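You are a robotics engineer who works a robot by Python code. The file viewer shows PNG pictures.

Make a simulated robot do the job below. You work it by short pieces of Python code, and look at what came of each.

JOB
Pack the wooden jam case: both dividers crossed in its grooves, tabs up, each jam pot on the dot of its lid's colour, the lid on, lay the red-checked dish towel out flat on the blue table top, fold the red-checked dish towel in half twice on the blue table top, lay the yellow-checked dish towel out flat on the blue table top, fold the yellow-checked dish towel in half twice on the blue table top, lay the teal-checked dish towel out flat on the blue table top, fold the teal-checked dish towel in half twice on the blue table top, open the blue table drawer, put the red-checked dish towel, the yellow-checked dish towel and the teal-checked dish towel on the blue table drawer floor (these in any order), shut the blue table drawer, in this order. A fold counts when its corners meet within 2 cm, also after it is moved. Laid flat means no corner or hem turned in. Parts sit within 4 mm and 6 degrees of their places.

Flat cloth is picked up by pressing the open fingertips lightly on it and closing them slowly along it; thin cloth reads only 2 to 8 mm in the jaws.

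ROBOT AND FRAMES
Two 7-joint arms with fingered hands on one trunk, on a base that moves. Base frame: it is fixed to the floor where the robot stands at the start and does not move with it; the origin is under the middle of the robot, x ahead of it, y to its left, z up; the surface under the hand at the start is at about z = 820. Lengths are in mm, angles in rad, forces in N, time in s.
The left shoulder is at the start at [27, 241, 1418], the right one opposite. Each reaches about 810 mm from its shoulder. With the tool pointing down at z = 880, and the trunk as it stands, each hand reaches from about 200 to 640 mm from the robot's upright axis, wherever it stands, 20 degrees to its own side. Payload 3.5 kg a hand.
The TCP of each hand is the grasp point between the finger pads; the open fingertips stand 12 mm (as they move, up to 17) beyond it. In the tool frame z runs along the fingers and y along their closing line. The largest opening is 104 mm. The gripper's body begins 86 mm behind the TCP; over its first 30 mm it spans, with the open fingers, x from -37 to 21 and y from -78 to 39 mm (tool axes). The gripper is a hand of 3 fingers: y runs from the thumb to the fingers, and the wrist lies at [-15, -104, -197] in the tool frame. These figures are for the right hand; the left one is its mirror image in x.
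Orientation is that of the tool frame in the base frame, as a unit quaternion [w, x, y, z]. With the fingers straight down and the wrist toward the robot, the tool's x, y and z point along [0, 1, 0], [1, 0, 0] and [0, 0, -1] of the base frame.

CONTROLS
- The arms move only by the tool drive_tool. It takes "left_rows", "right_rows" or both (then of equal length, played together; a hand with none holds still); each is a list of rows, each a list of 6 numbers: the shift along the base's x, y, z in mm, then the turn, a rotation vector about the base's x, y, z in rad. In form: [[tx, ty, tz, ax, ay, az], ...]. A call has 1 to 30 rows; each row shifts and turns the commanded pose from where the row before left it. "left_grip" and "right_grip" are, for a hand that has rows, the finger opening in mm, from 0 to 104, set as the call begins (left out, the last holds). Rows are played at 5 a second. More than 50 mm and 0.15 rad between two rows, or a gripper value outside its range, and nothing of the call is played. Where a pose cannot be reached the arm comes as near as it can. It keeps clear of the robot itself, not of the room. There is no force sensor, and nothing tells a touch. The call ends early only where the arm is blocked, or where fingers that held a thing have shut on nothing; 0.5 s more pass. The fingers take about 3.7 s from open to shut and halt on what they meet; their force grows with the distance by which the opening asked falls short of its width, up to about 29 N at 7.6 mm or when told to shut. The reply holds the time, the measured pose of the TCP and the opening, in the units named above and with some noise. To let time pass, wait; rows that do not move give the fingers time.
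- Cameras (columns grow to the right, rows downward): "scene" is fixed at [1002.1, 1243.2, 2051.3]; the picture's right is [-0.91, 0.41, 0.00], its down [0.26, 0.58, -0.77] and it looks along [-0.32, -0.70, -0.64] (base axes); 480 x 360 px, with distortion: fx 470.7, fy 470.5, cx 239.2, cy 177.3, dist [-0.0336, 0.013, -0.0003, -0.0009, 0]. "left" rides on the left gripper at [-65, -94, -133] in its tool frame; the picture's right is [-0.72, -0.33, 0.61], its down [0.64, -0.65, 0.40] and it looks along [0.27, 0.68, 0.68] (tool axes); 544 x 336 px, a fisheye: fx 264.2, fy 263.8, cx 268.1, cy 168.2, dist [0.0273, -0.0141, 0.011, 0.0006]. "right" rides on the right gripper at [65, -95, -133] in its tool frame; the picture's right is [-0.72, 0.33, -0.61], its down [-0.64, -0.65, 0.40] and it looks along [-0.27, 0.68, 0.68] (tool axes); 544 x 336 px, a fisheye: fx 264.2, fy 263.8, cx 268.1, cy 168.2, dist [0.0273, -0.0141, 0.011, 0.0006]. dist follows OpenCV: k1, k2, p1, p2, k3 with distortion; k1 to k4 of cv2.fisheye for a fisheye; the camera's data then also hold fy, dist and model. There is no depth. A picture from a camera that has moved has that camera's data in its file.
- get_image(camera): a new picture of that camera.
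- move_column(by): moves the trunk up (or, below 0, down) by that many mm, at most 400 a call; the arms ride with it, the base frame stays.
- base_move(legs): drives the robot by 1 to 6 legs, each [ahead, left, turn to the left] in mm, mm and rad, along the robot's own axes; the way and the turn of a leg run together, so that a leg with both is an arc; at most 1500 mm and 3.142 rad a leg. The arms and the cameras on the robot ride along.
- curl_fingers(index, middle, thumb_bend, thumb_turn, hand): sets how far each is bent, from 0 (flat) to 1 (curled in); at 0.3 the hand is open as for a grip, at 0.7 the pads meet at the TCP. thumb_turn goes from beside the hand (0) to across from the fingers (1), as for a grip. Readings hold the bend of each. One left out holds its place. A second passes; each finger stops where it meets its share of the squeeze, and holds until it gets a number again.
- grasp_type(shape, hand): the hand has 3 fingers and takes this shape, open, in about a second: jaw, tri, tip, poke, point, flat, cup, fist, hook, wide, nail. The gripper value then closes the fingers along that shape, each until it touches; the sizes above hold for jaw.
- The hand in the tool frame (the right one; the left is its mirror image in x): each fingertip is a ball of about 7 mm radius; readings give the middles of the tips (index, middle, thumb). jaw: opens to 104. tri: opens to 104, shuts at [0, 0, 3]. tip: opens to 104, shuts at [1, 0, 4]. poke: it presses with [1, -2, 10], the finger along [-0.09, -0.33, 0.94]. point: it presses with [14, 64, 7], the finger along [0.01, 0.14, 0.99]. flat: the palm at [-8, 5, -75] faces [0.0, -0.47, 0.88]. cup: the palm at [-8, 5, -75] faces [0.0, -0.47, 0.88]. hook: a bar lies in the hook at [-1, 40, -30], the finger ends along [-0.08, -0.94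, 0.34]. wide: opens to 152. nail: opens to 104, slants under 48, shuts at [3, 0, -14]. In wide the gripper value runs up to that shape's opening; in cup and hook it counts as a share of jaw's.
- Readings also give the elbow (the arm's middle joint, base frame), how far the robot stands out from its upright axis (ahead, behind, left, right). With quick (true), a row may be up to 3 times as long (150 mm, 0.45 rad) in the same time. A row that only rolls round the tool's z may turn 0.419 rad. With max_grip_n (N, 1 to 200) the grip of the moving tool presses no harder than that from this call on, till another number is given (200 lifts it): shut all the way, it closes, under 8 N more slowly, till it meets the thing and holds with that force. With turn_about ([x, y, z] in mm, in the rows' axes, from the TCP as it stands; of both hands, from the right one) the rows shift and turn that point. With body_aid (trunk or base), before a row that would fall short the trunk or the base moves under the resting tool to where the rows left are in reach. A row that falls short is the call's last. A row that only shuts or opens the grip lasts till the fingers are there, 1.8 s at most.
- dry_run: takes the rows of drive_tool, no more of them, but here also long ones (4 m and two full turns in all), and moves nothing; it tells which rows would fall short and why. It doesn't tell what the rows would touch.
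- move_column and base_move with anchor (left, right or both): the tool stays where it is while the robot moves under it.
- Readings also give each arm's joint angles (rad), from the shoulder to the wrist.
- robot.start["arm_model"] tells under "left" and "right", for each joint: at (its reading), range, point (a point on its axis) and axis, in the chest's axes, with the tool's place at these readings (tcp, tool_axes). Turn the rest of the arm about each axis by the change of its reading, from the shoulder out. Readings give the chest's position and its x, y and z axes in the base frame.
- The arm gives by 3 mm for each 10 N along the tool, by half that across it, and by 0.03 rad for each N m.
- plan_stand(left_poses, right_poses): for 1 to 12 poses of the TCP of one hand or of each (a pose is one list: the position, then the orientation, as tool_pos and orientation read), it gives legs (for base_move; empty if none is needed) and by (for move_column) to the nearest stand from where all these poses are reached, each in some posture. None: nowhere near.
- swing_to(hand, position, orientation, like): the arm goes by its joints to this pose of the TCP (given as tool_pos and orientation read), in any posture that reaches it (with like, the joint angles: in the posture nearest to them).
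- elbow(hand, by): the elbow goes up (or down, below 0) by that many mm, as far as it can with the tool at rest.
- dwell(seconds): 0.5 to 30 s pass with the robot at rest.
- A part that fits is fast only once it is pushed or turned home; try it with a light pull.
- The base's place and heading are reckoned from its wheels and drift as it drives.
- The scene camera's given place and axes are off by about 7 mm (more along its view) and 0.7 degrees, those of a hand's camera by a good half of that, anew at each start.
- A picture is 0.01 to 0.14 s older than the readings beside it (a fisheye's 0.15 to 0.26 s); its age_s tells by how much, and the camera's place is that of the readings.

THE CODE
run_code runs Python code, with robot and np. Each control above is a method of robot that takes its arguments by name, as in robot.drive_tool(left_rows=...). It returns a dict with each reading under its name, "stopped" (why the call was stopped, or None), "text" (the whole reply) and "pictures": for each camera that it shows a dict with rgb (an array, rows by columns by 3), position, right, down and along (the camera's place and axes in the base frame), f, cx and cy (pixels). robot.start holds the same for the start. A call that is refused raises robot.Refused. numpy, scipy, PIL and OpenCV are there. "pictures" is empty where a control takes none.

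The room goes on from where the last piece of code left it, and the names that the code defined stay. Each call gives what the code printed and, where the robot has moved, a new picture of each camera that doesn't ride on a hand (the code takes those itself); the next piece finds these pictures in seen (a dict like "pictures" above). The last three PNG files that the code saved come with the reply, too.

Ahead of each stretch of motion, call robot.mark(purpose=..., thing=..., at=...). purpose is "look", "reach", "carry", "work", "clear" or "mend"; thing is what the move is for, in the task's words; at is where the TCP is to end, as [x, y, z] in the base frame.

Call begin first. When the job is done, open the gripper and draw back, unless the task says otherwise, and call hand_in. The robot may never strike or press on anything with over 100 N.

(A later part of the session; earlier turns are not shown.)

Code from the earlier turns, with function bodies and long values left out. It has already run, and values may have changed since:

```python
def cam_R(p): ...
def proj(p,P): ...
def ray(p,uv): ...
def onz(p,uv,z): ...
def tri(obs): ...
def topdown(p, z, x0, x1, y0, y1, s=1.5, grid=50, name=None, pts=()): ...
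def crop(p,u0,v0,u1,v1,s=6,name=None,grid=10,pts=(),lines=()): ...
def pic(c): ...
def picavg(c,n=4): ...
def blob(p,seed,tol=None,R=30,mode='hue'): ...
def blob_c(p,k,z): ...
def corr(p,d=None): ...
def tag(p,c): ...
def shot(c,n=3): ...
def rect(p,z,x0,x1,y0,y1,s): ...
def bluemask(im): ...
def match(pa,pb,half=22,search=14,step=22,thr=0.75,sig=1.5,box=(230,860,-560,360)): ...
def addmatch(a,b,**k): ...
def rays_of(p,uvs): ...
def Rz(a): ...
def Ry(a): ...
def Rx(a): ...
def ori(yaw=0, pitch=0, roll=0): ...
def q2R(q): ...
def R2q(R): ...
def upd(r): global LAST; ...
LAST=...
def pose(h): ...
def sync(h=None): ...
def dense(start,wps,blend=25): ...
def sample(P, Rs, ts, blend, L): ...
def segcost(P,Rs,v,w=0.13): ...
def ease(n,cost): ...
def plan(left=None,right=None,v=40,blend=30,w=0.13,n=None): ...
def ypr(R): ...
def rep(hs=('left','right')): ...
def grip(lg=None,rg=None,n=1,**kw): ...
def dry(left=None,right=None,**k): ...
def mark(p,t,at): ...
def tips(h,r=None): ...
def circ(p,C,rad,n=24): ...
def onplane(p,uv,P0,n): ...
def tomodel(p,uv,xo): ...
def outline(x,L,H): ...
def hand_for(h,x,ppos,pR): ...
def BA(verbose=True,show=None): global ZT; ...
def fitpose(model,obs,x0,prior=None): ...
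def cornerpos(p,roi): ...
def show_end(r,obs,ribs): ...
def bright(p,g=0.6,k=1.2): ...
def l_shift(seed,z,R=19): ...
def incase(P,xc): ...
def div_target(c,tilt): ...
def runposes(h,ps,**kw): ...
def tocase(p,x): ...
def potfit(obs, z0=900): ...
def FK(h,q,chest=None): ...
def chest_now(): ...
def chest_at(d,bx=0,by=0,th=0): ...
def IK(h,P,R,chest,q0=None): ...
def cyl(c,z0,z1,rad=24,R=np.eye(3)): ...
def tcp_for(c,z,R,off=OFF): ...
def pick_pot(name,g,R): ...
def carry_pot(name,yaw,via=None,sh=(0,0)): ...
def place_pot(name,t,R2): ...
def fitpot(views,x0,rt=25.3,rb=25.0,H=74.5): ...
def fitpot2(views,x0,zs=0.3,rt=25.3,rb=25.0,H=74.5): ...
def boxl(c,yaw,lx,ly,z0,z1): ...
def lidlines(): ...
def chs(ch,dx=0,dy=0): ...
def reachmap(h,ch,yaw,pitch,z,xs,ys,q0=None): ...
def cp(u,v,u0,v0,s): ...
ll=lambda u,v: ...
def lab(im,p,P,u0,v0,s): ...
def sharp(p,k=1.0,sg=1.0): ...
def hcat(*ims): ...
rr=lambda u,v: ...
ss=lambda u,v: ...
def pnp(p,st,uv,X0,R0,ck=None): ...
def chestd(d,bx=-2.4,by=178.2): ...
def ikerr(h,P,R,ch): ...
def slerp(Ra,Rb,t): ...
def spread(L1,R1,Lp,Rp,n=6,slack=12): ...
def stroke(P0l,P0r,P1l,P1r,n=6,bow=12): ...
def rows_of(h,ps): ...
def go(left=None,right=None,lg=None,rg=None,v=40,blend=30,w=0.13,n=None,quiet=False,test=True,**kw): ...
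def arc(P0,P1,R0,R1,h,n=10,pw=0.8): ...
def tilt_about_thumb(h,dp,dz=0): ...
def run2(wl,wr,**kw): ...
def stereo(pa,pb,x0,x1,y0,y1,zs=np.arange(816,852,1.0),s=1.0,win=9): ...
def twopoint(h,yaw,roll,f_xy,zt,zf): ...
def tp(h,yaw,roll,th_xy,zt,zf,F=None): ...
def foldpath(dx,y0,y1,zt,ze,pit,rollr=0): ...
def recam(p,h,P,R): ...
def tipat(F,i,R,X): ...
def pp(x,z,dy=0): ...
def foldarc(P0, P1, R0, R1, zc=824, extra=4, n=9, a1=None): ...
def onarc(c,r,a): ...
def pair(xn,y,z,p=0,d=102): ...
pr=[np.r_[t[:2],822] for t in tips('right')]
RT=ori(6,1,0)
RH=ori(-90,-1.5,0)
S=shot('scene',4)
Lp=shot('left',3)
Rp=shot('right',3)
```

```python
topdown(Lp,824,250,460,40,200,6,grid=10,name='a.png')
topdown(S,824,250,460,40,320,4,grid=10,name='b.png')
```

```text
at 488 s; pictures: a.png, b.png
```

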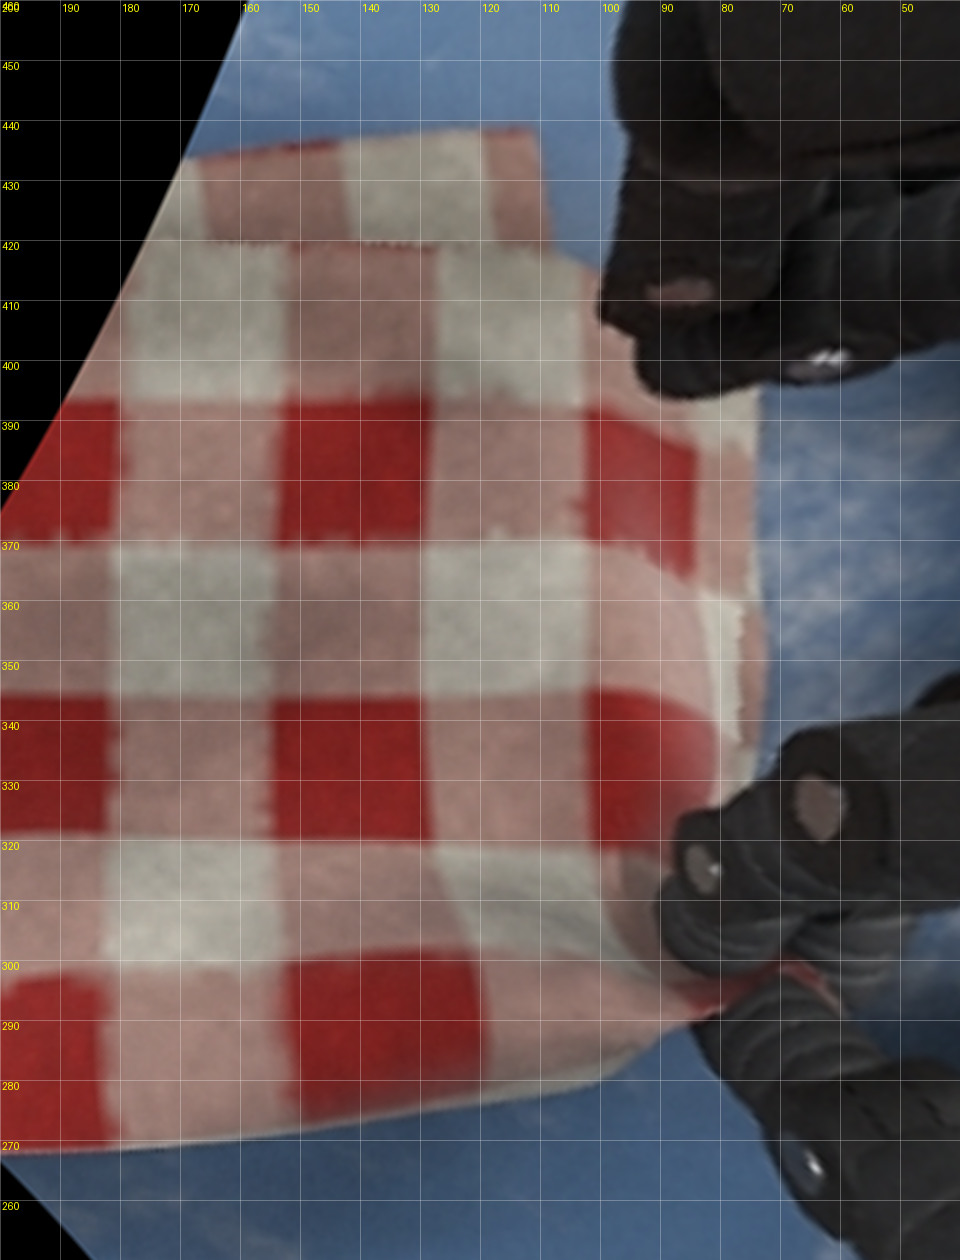

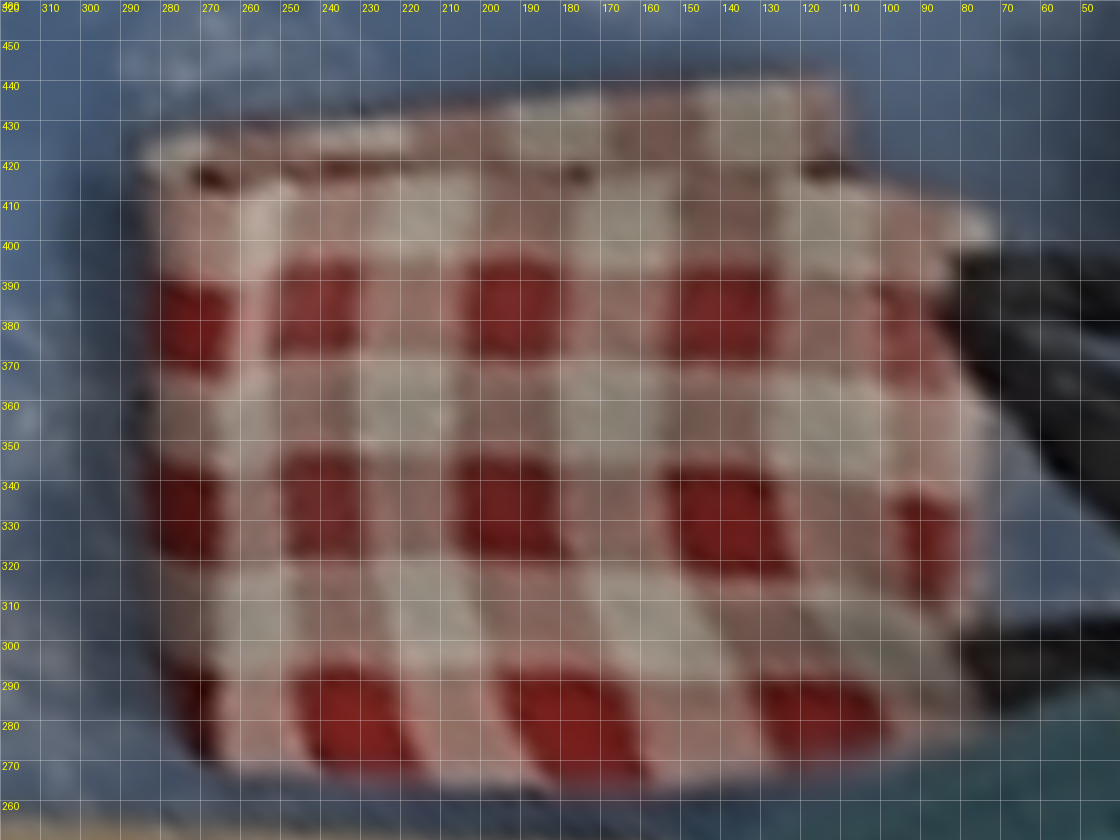

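```python
mark('mend','red-checked dish towel',[386,107,830])
go(left=[(np.array([388,107,858.]),RH)],right=[(np.array([298,93,845.]),RT)],lg=38,v=6,n=4)
print(tips('left').round(1))
go(left=[(np.array([386,107,830.5]),RH)],v=10)
print(tips('left').round(1))
Lp=shot('left',3)
crop(Lp,220,140,400,300,6,'a.png',grid=10)
```

```text
t 488.9 rows 4 stopped None
left [387.9 107.1 858.5] [-89.8  -1.6   0.1] w 38.2 err [-0.1  0.1  0.5] [ 0.1 -0.1  0.2] q [1.59, 0.2, -1.52, 1.4, 1.65, -0.98, -0.46] elb [272.0, 454.0, 1069.0]
right [297.7  92.9 845. ] [ 6.2  1.  -0.1] w 0.0 err [-0.3 -0.1  0. ] [-0.1  0.   0.2] q [1.31, 0.61, -1.48, 2.41, 0.51, -1.74, 1.53] elb [216.0, -210.0, 1008.0]
[[381.7  80.2 852.5]
 [400.   80.5 854.1]
 [389.  135.2 856. ]]
t 490.6 rows 5 stopped None
left [386.4 106.4 834.6] [-89.8  -1.1   0.3] w 38.4 err [ 0.4 -0.6  4.1] [-0.4 -0.3  0.2] q [1.54, 0.2, -1.53, 1.39, 1.62, -0.95, -0.48] elb [269.0, 453.0, 1054.0]
[[379.8  81.8 830. ]
 [396.6  82.6 831.3]
 [386.2 133.6 831.9]]
at 491 s; pictures: scene, a.png
```

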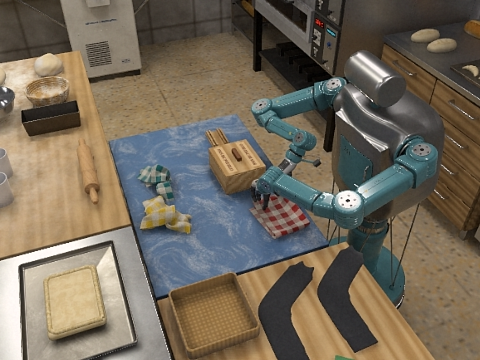

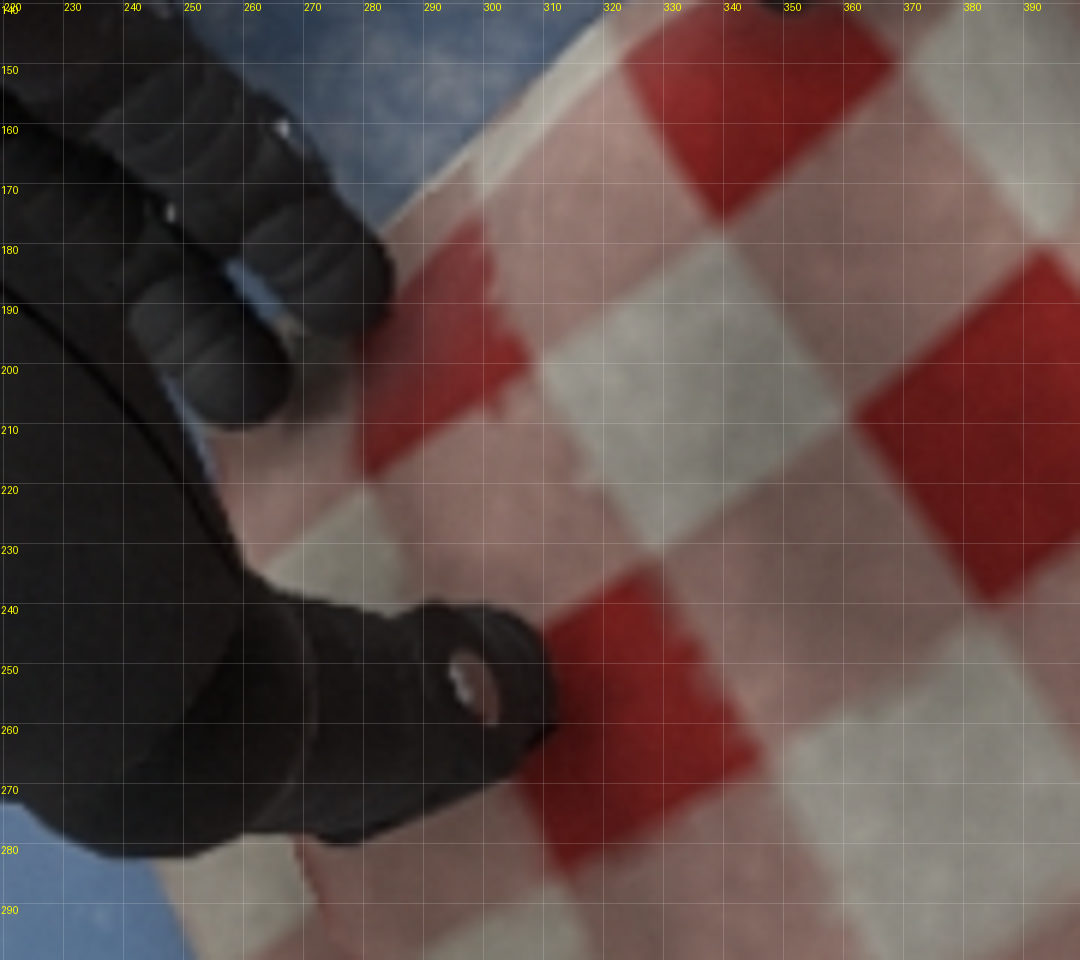

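```python
grip(lg=0,n=1,max_grip_n=26)
print(tips('left').round(1))
mark('mend','red-checked dish towel',[300,104,878])
try:
    go(left=[(np.array([386,107,845.]),RH),(np.array([388,119,875.]),RH)],right=[(np.array([298,93,852.]),RT),(np.array([300,102,878.]),RT)],v=11,blend=5)
except Exception as e: print(e)
S=shot('scene',4); Lp=shot('left',3); Rp=shot('right',3)
crop(sharp(S),230,170,320,260,11,'a.png',grid=5)
crop(Lp,200,100,440,336,4,'b.png',grid=20)
crop(Rp,0,0,544,336,2,'c.png',grid=20)
```

```text
t 493.2 stopped None [('left', 5.0, [384.8, 106.0, 834.9])]
[[382.3 100.5 833. ]
 [396.8 101.5 832.3]
 [384.6 116.  832.9]]
t 494.8 rows 6 stopped None
left [387.4 118.9 875.9] [-89.8  -1.5   0.1] w 1.5 err [-0.6 -0.1  0.9] [-0.  -0.1  0.2] q [1.6, 0.24, -1.48, 1.44, 1.65, -1.02, -0.45] elb [271.0, 466.0, 1074.0]
right [299.7 101.5 878.4] [ 6.2  1.  -0.1] w 0.0 err [-0.3 -0.5  0.4] [-0.1 -0.1  0.2] q [1.36, 0.56, -1.4, 2.42, 0.62, -1.82, 1.53] elb [229.0, -197.0, 1020.0]
at 495 s; pictures: scene, a.png, b.png, c.png
```

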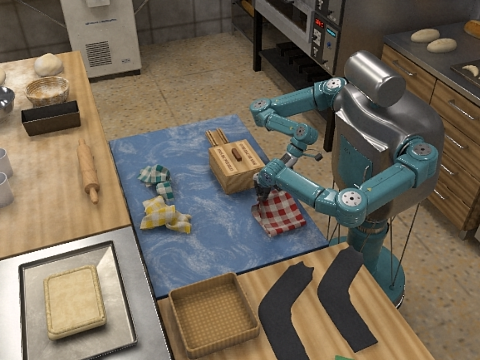

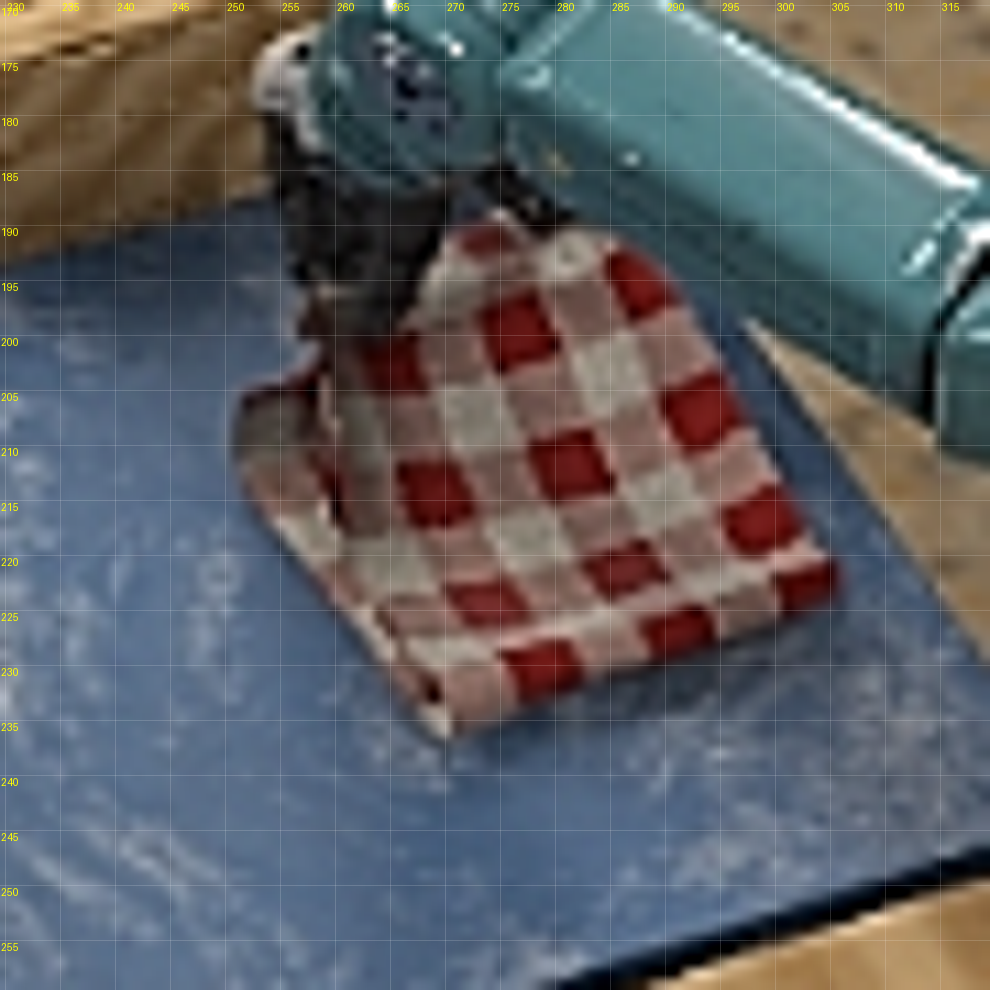

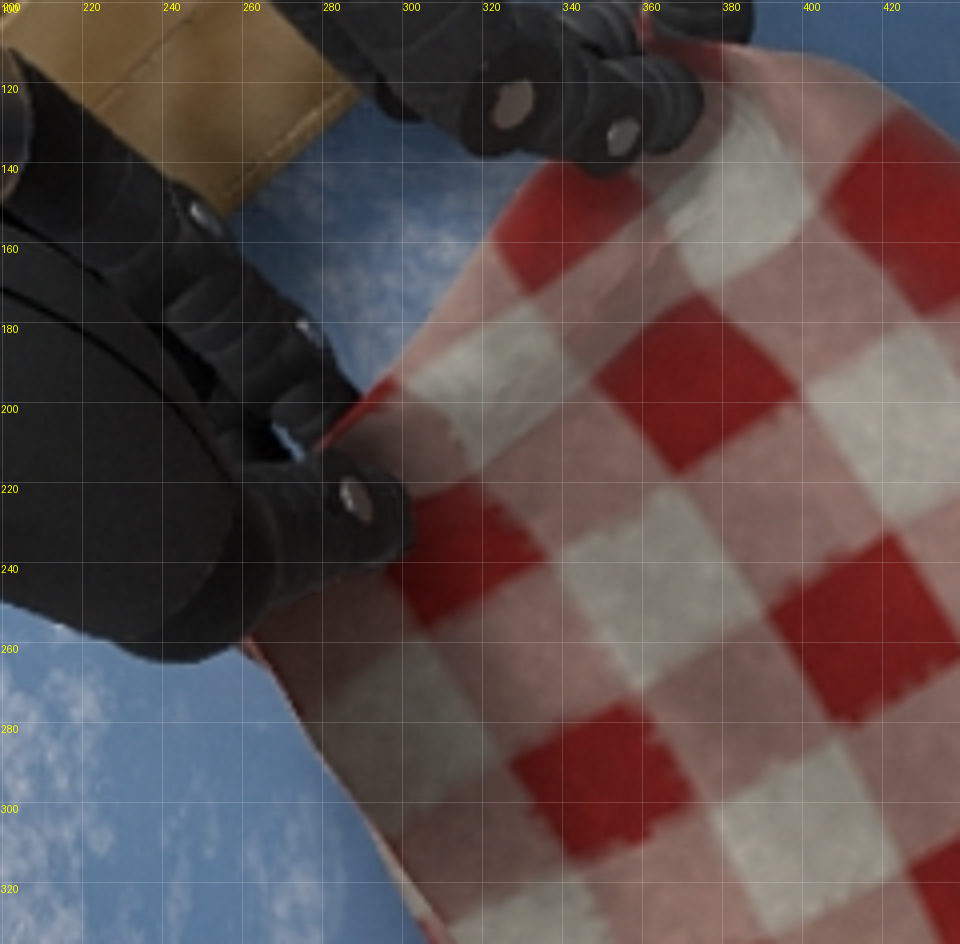

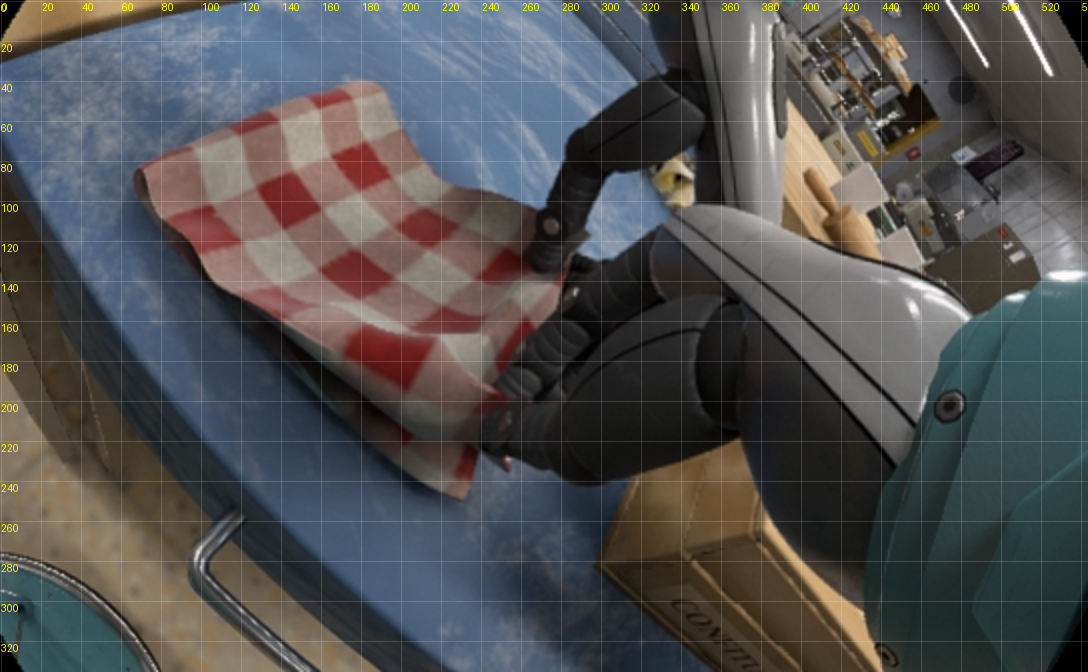

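```python
S=shot('scene',12)
crop(bright(sharp(S),0.75,1.15),243,185,283,240,22,'a.png',grid=5)
crop(bright(Rp,0.75,1.15),190,70,330,260,6,'b.png',grid=10)
print(LAST['left_gripper_width'],LAST['left_fingertips'])
```

```text
1.5 [[-4.7, 6.8, 2.4], [8.0, 2.6, 3.3], [-2.3, -10.5, 3.3]]
at 495 s; pictures: a.png, b.png
```

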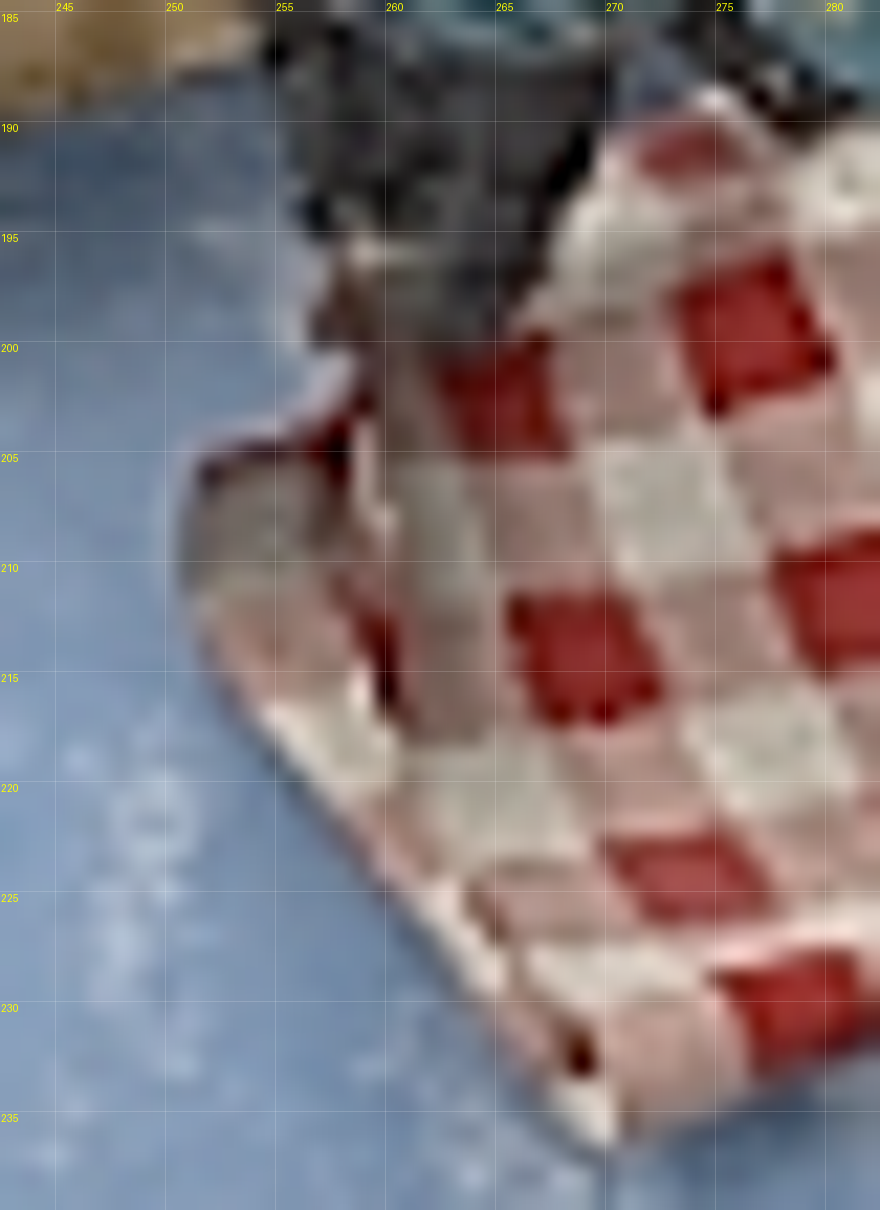

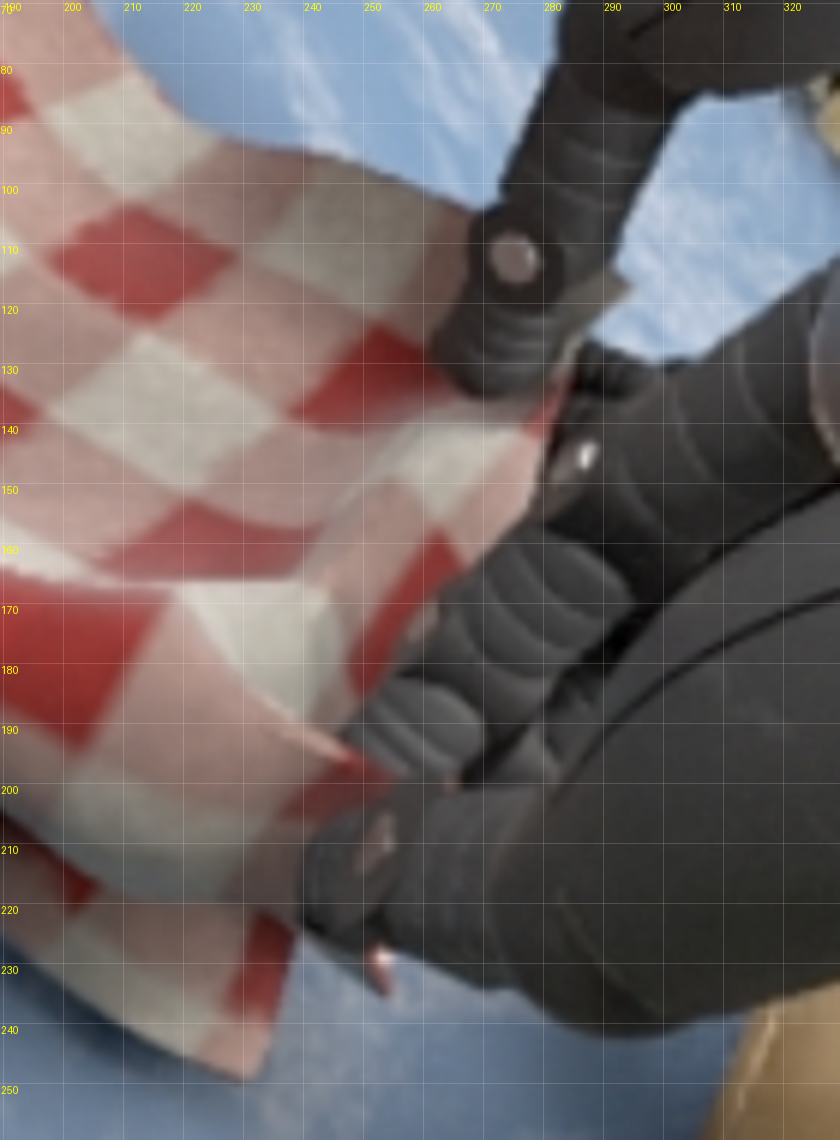

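```python
mark('mend','red-checked dish towel',[375,88,880])
go(left=[(np.array([392,108,842.]),RH)],right=[(np.array([303,90,840.]),RT)],v=13)
grip(lg=36,rg=36)
RT=ori(4,0,0)
wl=[(np.array([396,112,880.]),RH),(np.array([500,150,905.]),ori(-90,0,-10))]
wr=[(np.array([303,88,880.]),RT),(np.array([368,88,880.]),RT)]
go(left=wl,right=wr,v=22,blend=15)
S=shot('scene',6); Lp=shot('left',3); Rp=shot('right',3)
pr=[np.r_[t[:2],822] for t in tips('right')]
topdown(Rp,822,250,470,40,200,6,grid=10,name='a.png',pts=pr)
topdown(Lp,822,250,470,40,200,6,grid=10,name='b.png',pts=pr)
topdown(S,824,250,470,40,320,4,grid=10,name='c.png',pts=pr)
```

```text
t 496.2 rows 5 stopped None
left [392.  108.1 842.1] [-89.8  -1.6   0.1] w 1.5 err [0.  0.1 0.1] [ 0.1 -0.1  0.2] q [1.56, 0.19, -1.52, 1.36, 1.64, -0.97, -0.5] elb [271.0, 451.0, 1060.0]
right [303.3  89.5 840. ] [ 6.2  1.  -0.1] w 0.0 err [ 0.3 -0.5  0. ] [-0.1 -0.1  0.2] q [1.3, 0.63, -1.48, 2.39, 0.5, -1.71, 1.52] elb [213.0, -215.0, 1007.0]
t 497.3 stopped None [('left', 34.6, [392.0, 108.2, 842.1]), ('right', 36.8, [302.6, 89.7, 840.0])]
Traceback (most recent call last):
  File "code300", line 7, in <module>
    go(left=wl,right=wr,v=22,blend=15)
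    ~~^^^^^^^^^^^^^^^^^^^^^^^^^^^^^^^^
  File "code155", line 8, in go
    if 'every row' not in t: raise RuntimeError('NOT RUN: '+t)
                             ^^^^^^^^^^^^^^^^^^^^^^^^^^^^^^^^^
RuntimeError: NOT RUN: left hand would fall short: row 8, 9 (row 8: the arm is stretched; short by 6.0 mm and 0.0 rad; the last pose is in reach with the trunk moved by -50.0 mm; with body_aid the robot looks for a place from which the rows are in reach)
left fingertips at the last pose, as now bent (base frame): [[493.0, 125.0, 902.0], [510.0, 125.0, 900.0], [499.0, 176.0, 902.0]]
right fingertips at the last pose, as now bent (base frame): [[392.0, 96.0, 876.0], [393.0, 79.0, 876.0], [342.0, 86.0, 877.0]]
at 497 s; pictures: scene
```

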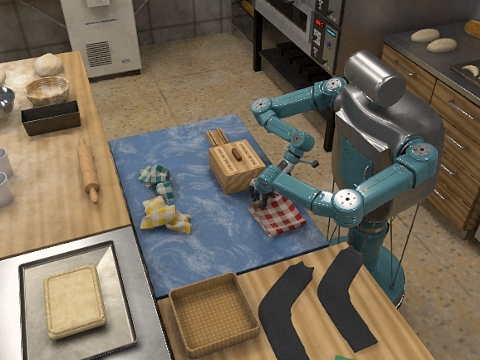

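```python
wl=[(np.array([396,112,880.]),RH),(np.array([490,205,915.]),ori(-80,0,0))]
wr=[(np.array([303,88,880.]),RT),(np.array([368,88,880.]),RT)]
go(left=wl,right=wr,v=22,blend=15)
S=shot('scene',6); Lp=shot('left',3); Rp=shot('right',3)
pr=[np.r_[t[:2],822] for t in tips('right')]
topdown(Rp,822,250,470,40,200,6,grid=10,name='a.png',pts=pr)
topdown(Lp,822,250,470,40,200,6,grid=10,name='b.png',pts=pr)
topdown(S,824,250,470,40,320,4,grid=10,name='c.png',pts=pr)
```

```text
t 499.8 rows 10 stopped None
left [489.7 204.9 916. ] [-80.2  -0.2  -0.2] w 34.6 err [-0.3 -0.1  1. ] [ 0.2  0.2 -0.2] q [1.66, 0.31, -1.39, 1.11, 1.8, -1.14, -0.69] elb [270.0, 486.0, 1095.0]
right [368.3  88.  880.4] [ 4.3 -0.   0. ] w 36.8 err [0.3 0.  0.4] [0.  0.  0.3] q [1.41, 0.61, -1.35, 2.19, 0.69, -1.65, 1.38] elb [228.0, -209.0, 1035.0]
at 500 s; pictures: scene, a.png, b.png, c.png
```

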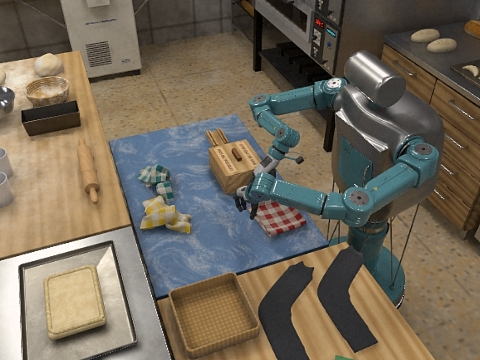

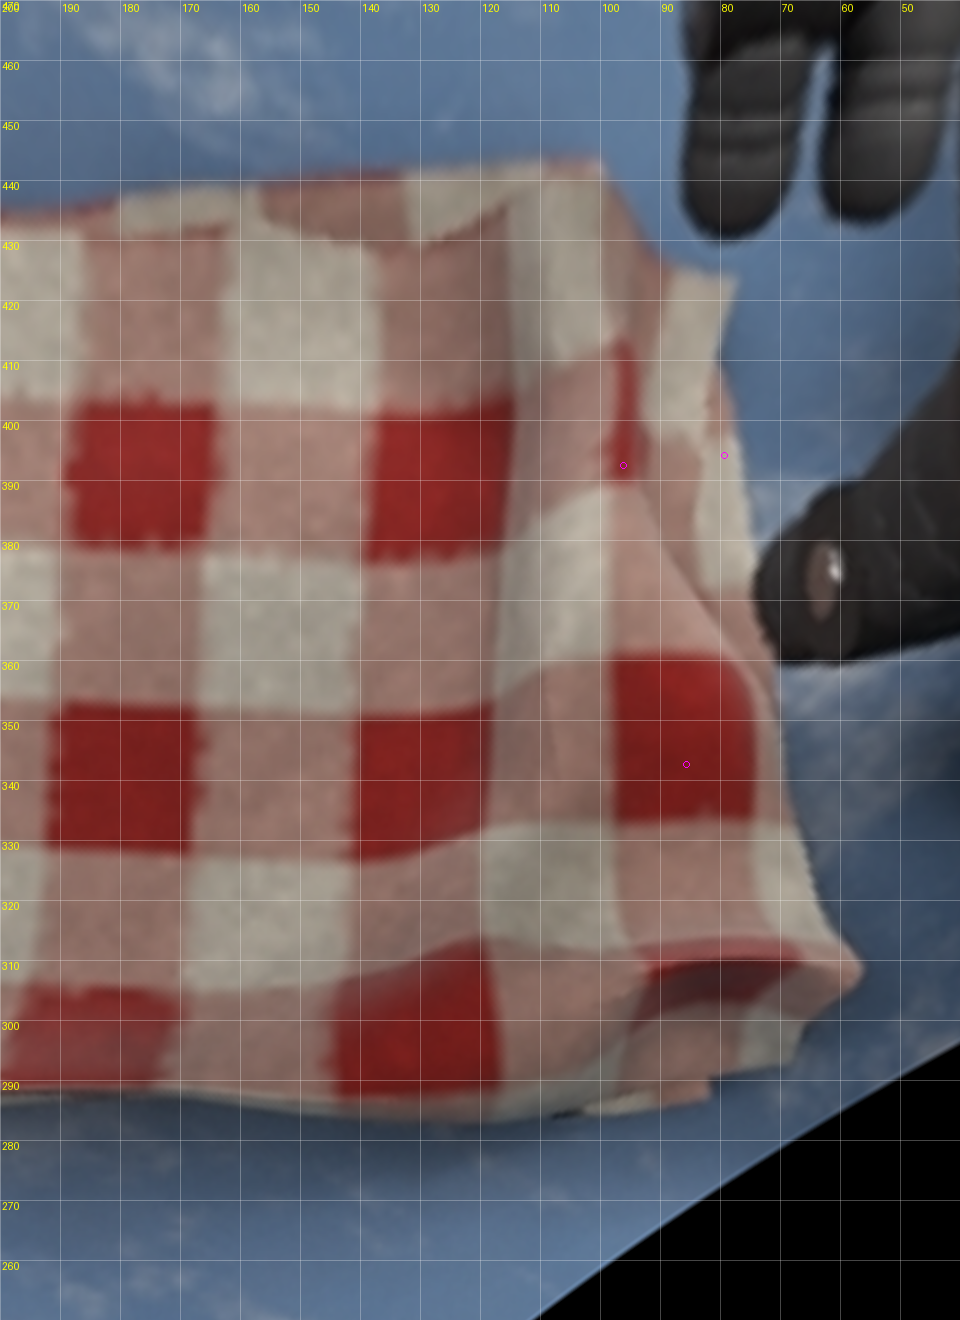

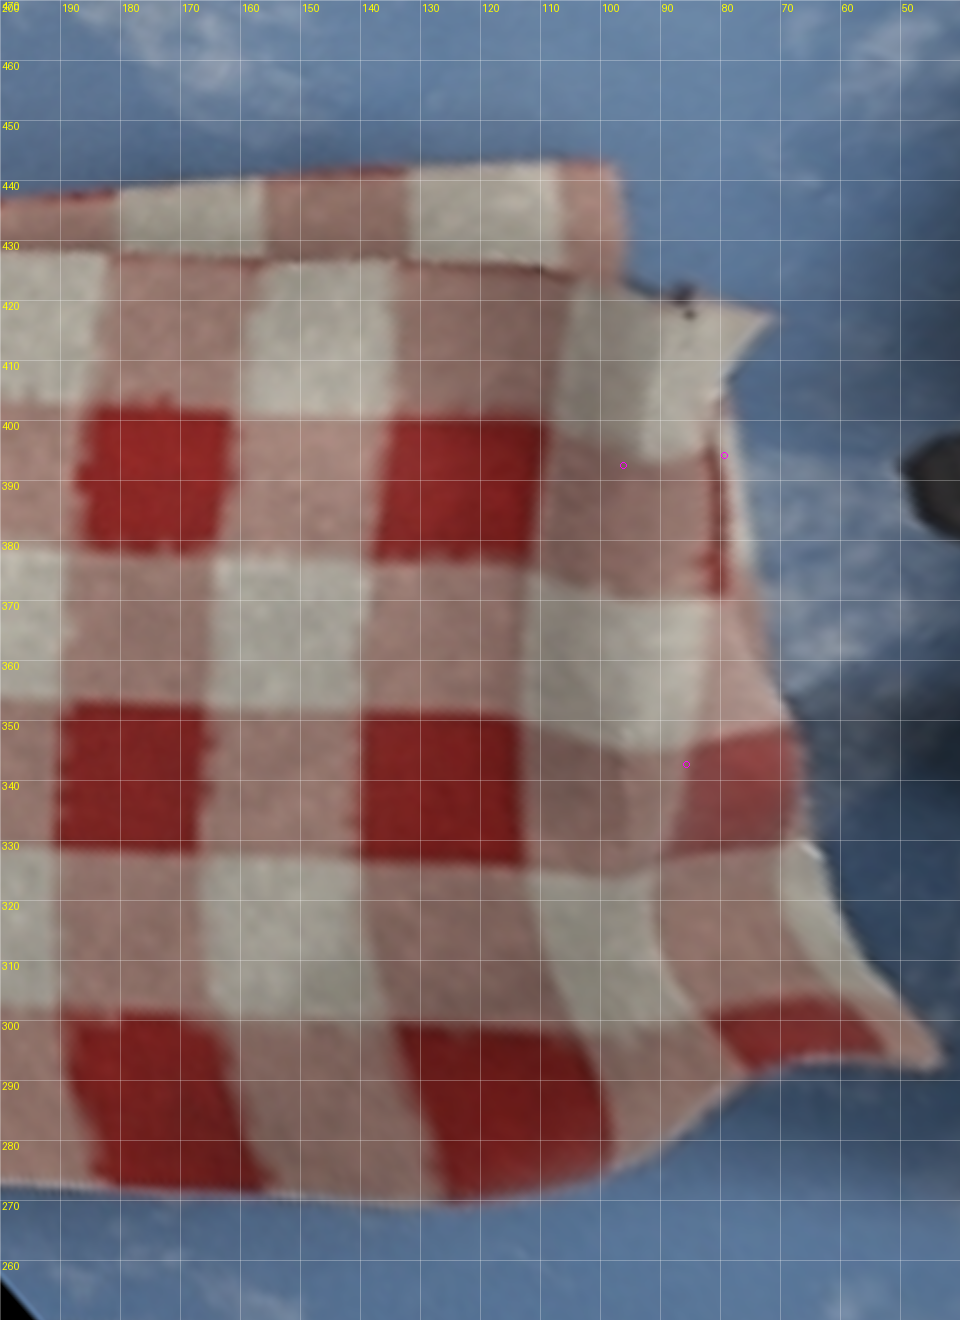

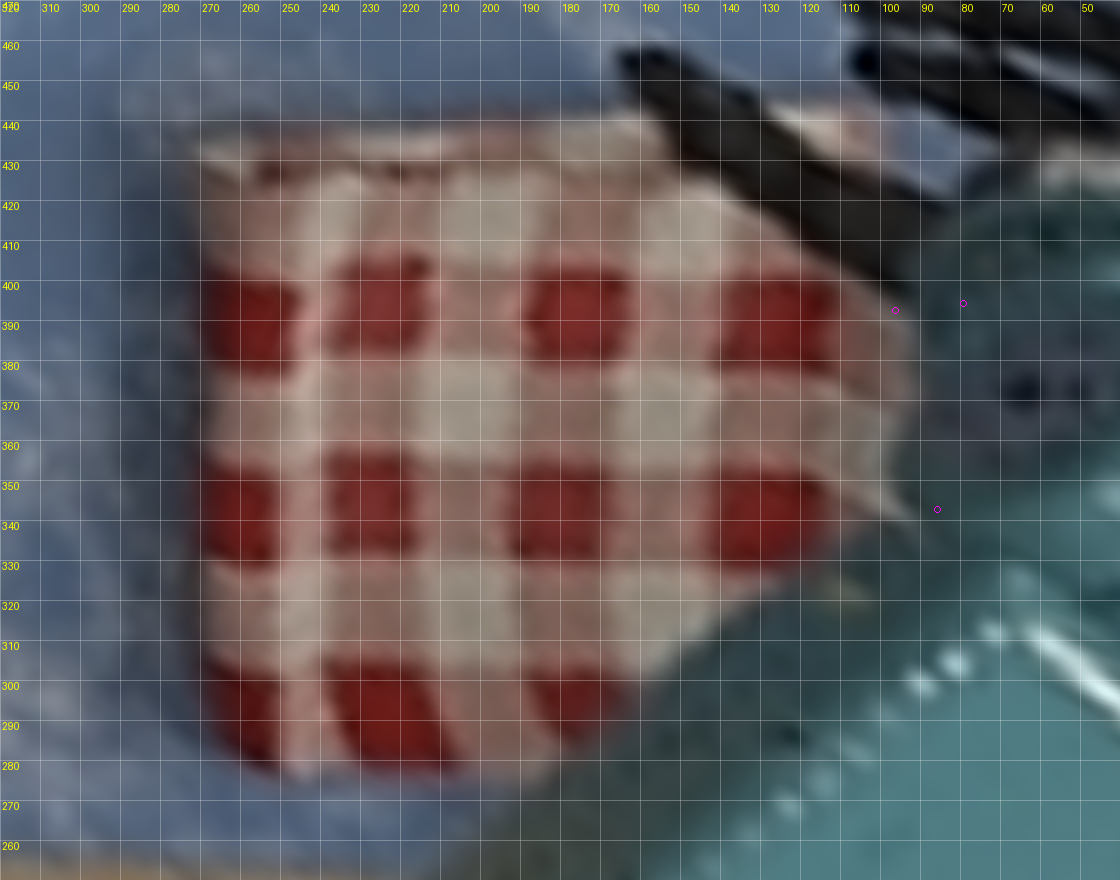

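```python
mark('mend','red-checked dish towel',[306,79,841])
RH=ori(-88,0,0); RT=ori(4,0,0)
wl=[(np.array([420,115,885.]),RH),(np.array([402,101,868.]),RH),(np.array([402,101,839.]),RH)]
wr=[(np.array([320,81,880.]),RT),(np.array([305,79,866.]),RT),(np.array([305,79,840.]),RT)]
go(left=wl,right=wr,v=18,blend=10)
print(tips('left').round(1),tips('right').round(1))
Lp=shot('left',3); Rp=shot('right',3)
crop(Lp,200,80,440,320,4,'a.png',grid=20)
crop(Rp,150,100,390,300,4,'b.png',grid=20)
```

```text
t 502.5 rows 12 stopped None
left [401.6 101.  839. ] [-87.8  -0.1  -0.1] w 34.6 err [-0.4  0.   0. ] [0.1 0.1 0.2] q [1.54, 0.18, -1.51, 1.32, 1.63, -0.95, -0.5] elb [270.0, 446.0, 1053.0]
right [305.1  78.7 839.8] [ 4.2  0.2 -0. ] w 36.8 err [ 0.1 -0.3 -0.2] [ 0.  -0.2  0.2] q [1.3, 0.66, -1.46, 2.4, 0.53, -1.72, 1.52] elb [209.0, -222.0, 1007.0]
[[396.6  75.4 835.5]
 [413.9  75.9 834.5]
 [400.3 126.6 835.7]] [[329.2  86.7 836.6]
 [330.9  69.9 836.1]
 [279.3  76.3 836.5]]
at 503 s; pictures: scene, a.png, b.png
```

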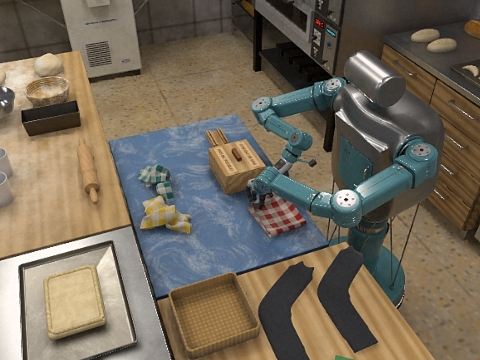

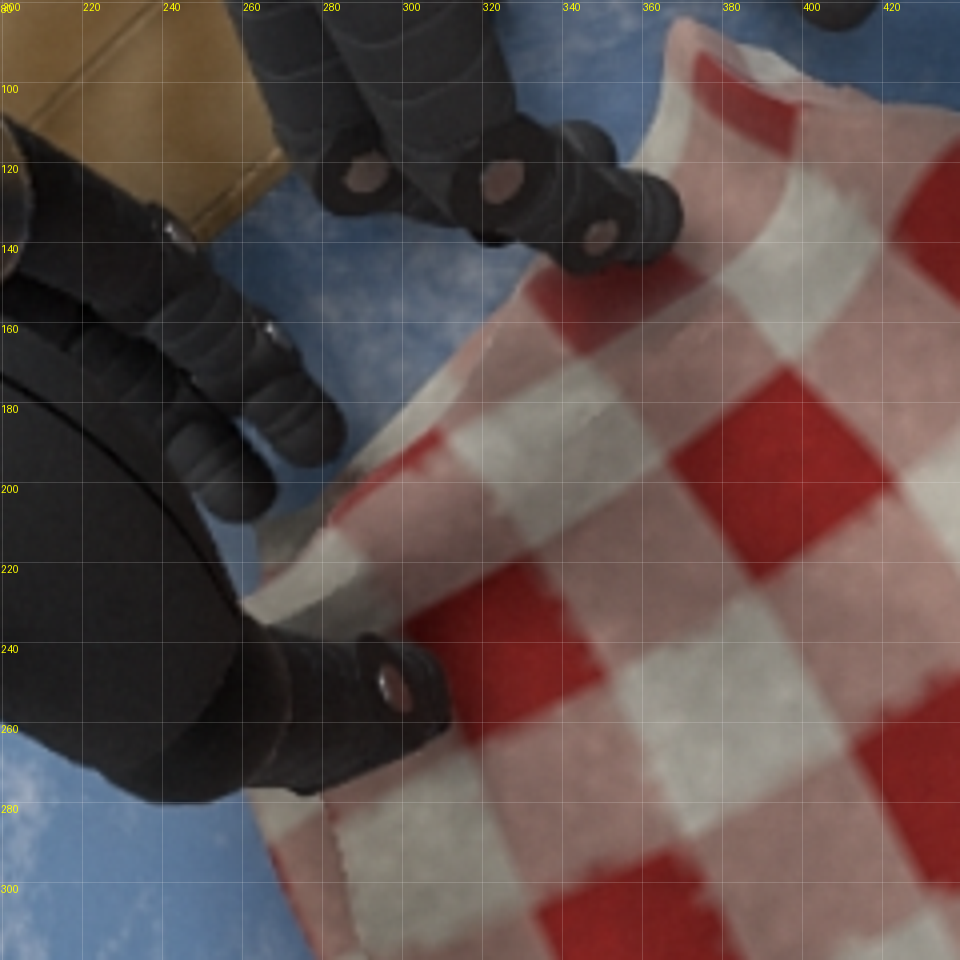

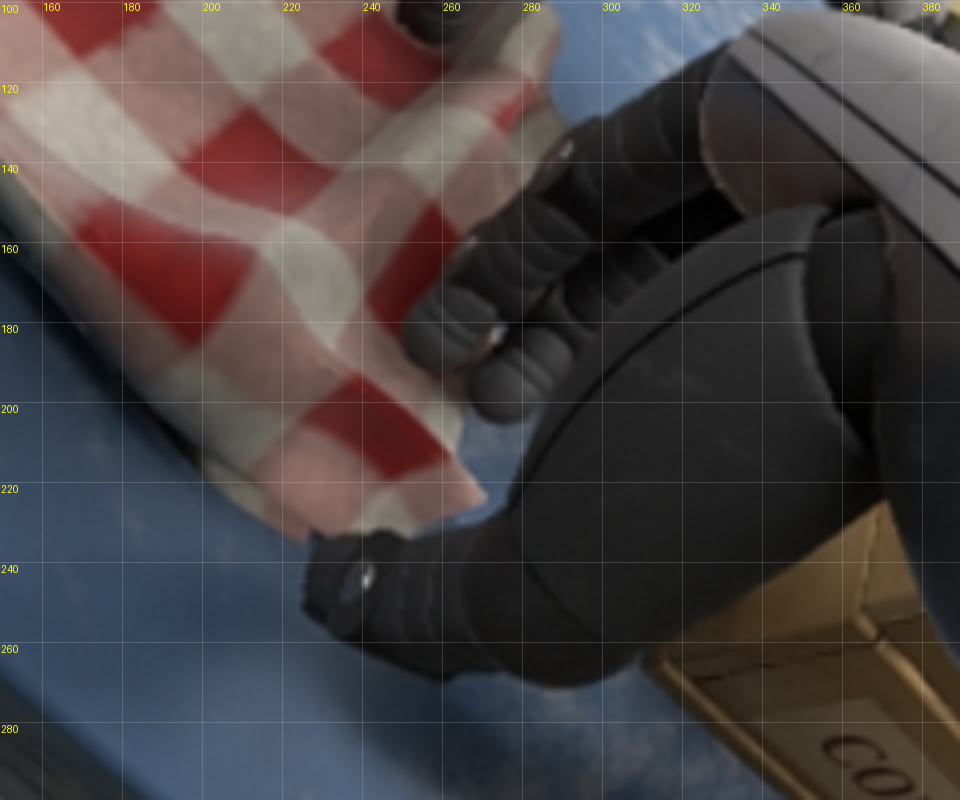

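```python
grip(lg=0,rg=0,n=1,max_grip_n=26)
print(tips('left').round(1),tips('right').round(1))
mark('mend','red-checked dish towel',[308,96,880])
try:
    go(left=[(np.array([402,102,850.]),RH),(np.array([404,118,880.]),RH)],right=[(np.array([305,80,851.]),RT),(np.array([308,96,881.]),RT)],v=11,blend=5)
except Exception as e: print(e)
S=shot('scene',6); Lp=shot('left',3); Rp=shot('right',3)
crop(bright(sharp(S),0.8,1.1),230,170,320,260,11,'a.png',grid=5)
crop(Lp,200,100,440,336,4,'b.png',grid=20)
crop(Rp,0,0,544,336,2,'c.png',grid=20)
```

```text
t 505.4 stopped None [('left', 0.0, [400.6, 101.1, 839.9]), ('right', 0.0, [305.8, 78.7, 840.5])]
[[393.6  97.5 835.3]
 [412.7  96.9 836.2]
 [400.2 112.6 835.5]] [[309.6  85.8 836.9]
 [306.3  66.6 836.5]
 [298.   79.6 837.9]]
t 507.1 rows 6 stopped None
left [403.4 118.  879.6] [-87.9  -0.1  -0.1] w 0.0 err [-0.6  0.  -0.4] [0.1 0.1 0.1] q [1.61, 0.23, -1.48, 1.39, 1.69, -1.0, -0.48] elb [272.0, 464.0, 1077.0]
right [308.6  95.8 881. ] [ 4.1  0.1 -0.1] w 0.0 err [ 0.6 -0.2  0. ] [-0.1 -0.1  0.1] q [1.37, 0.57, -1.37, 2.39, 0.65, -1.82, 1.52] elb [229.0, -200.0, 1023.0]
at 509 s; pictures: scene, a.png, b.png, c.png
```

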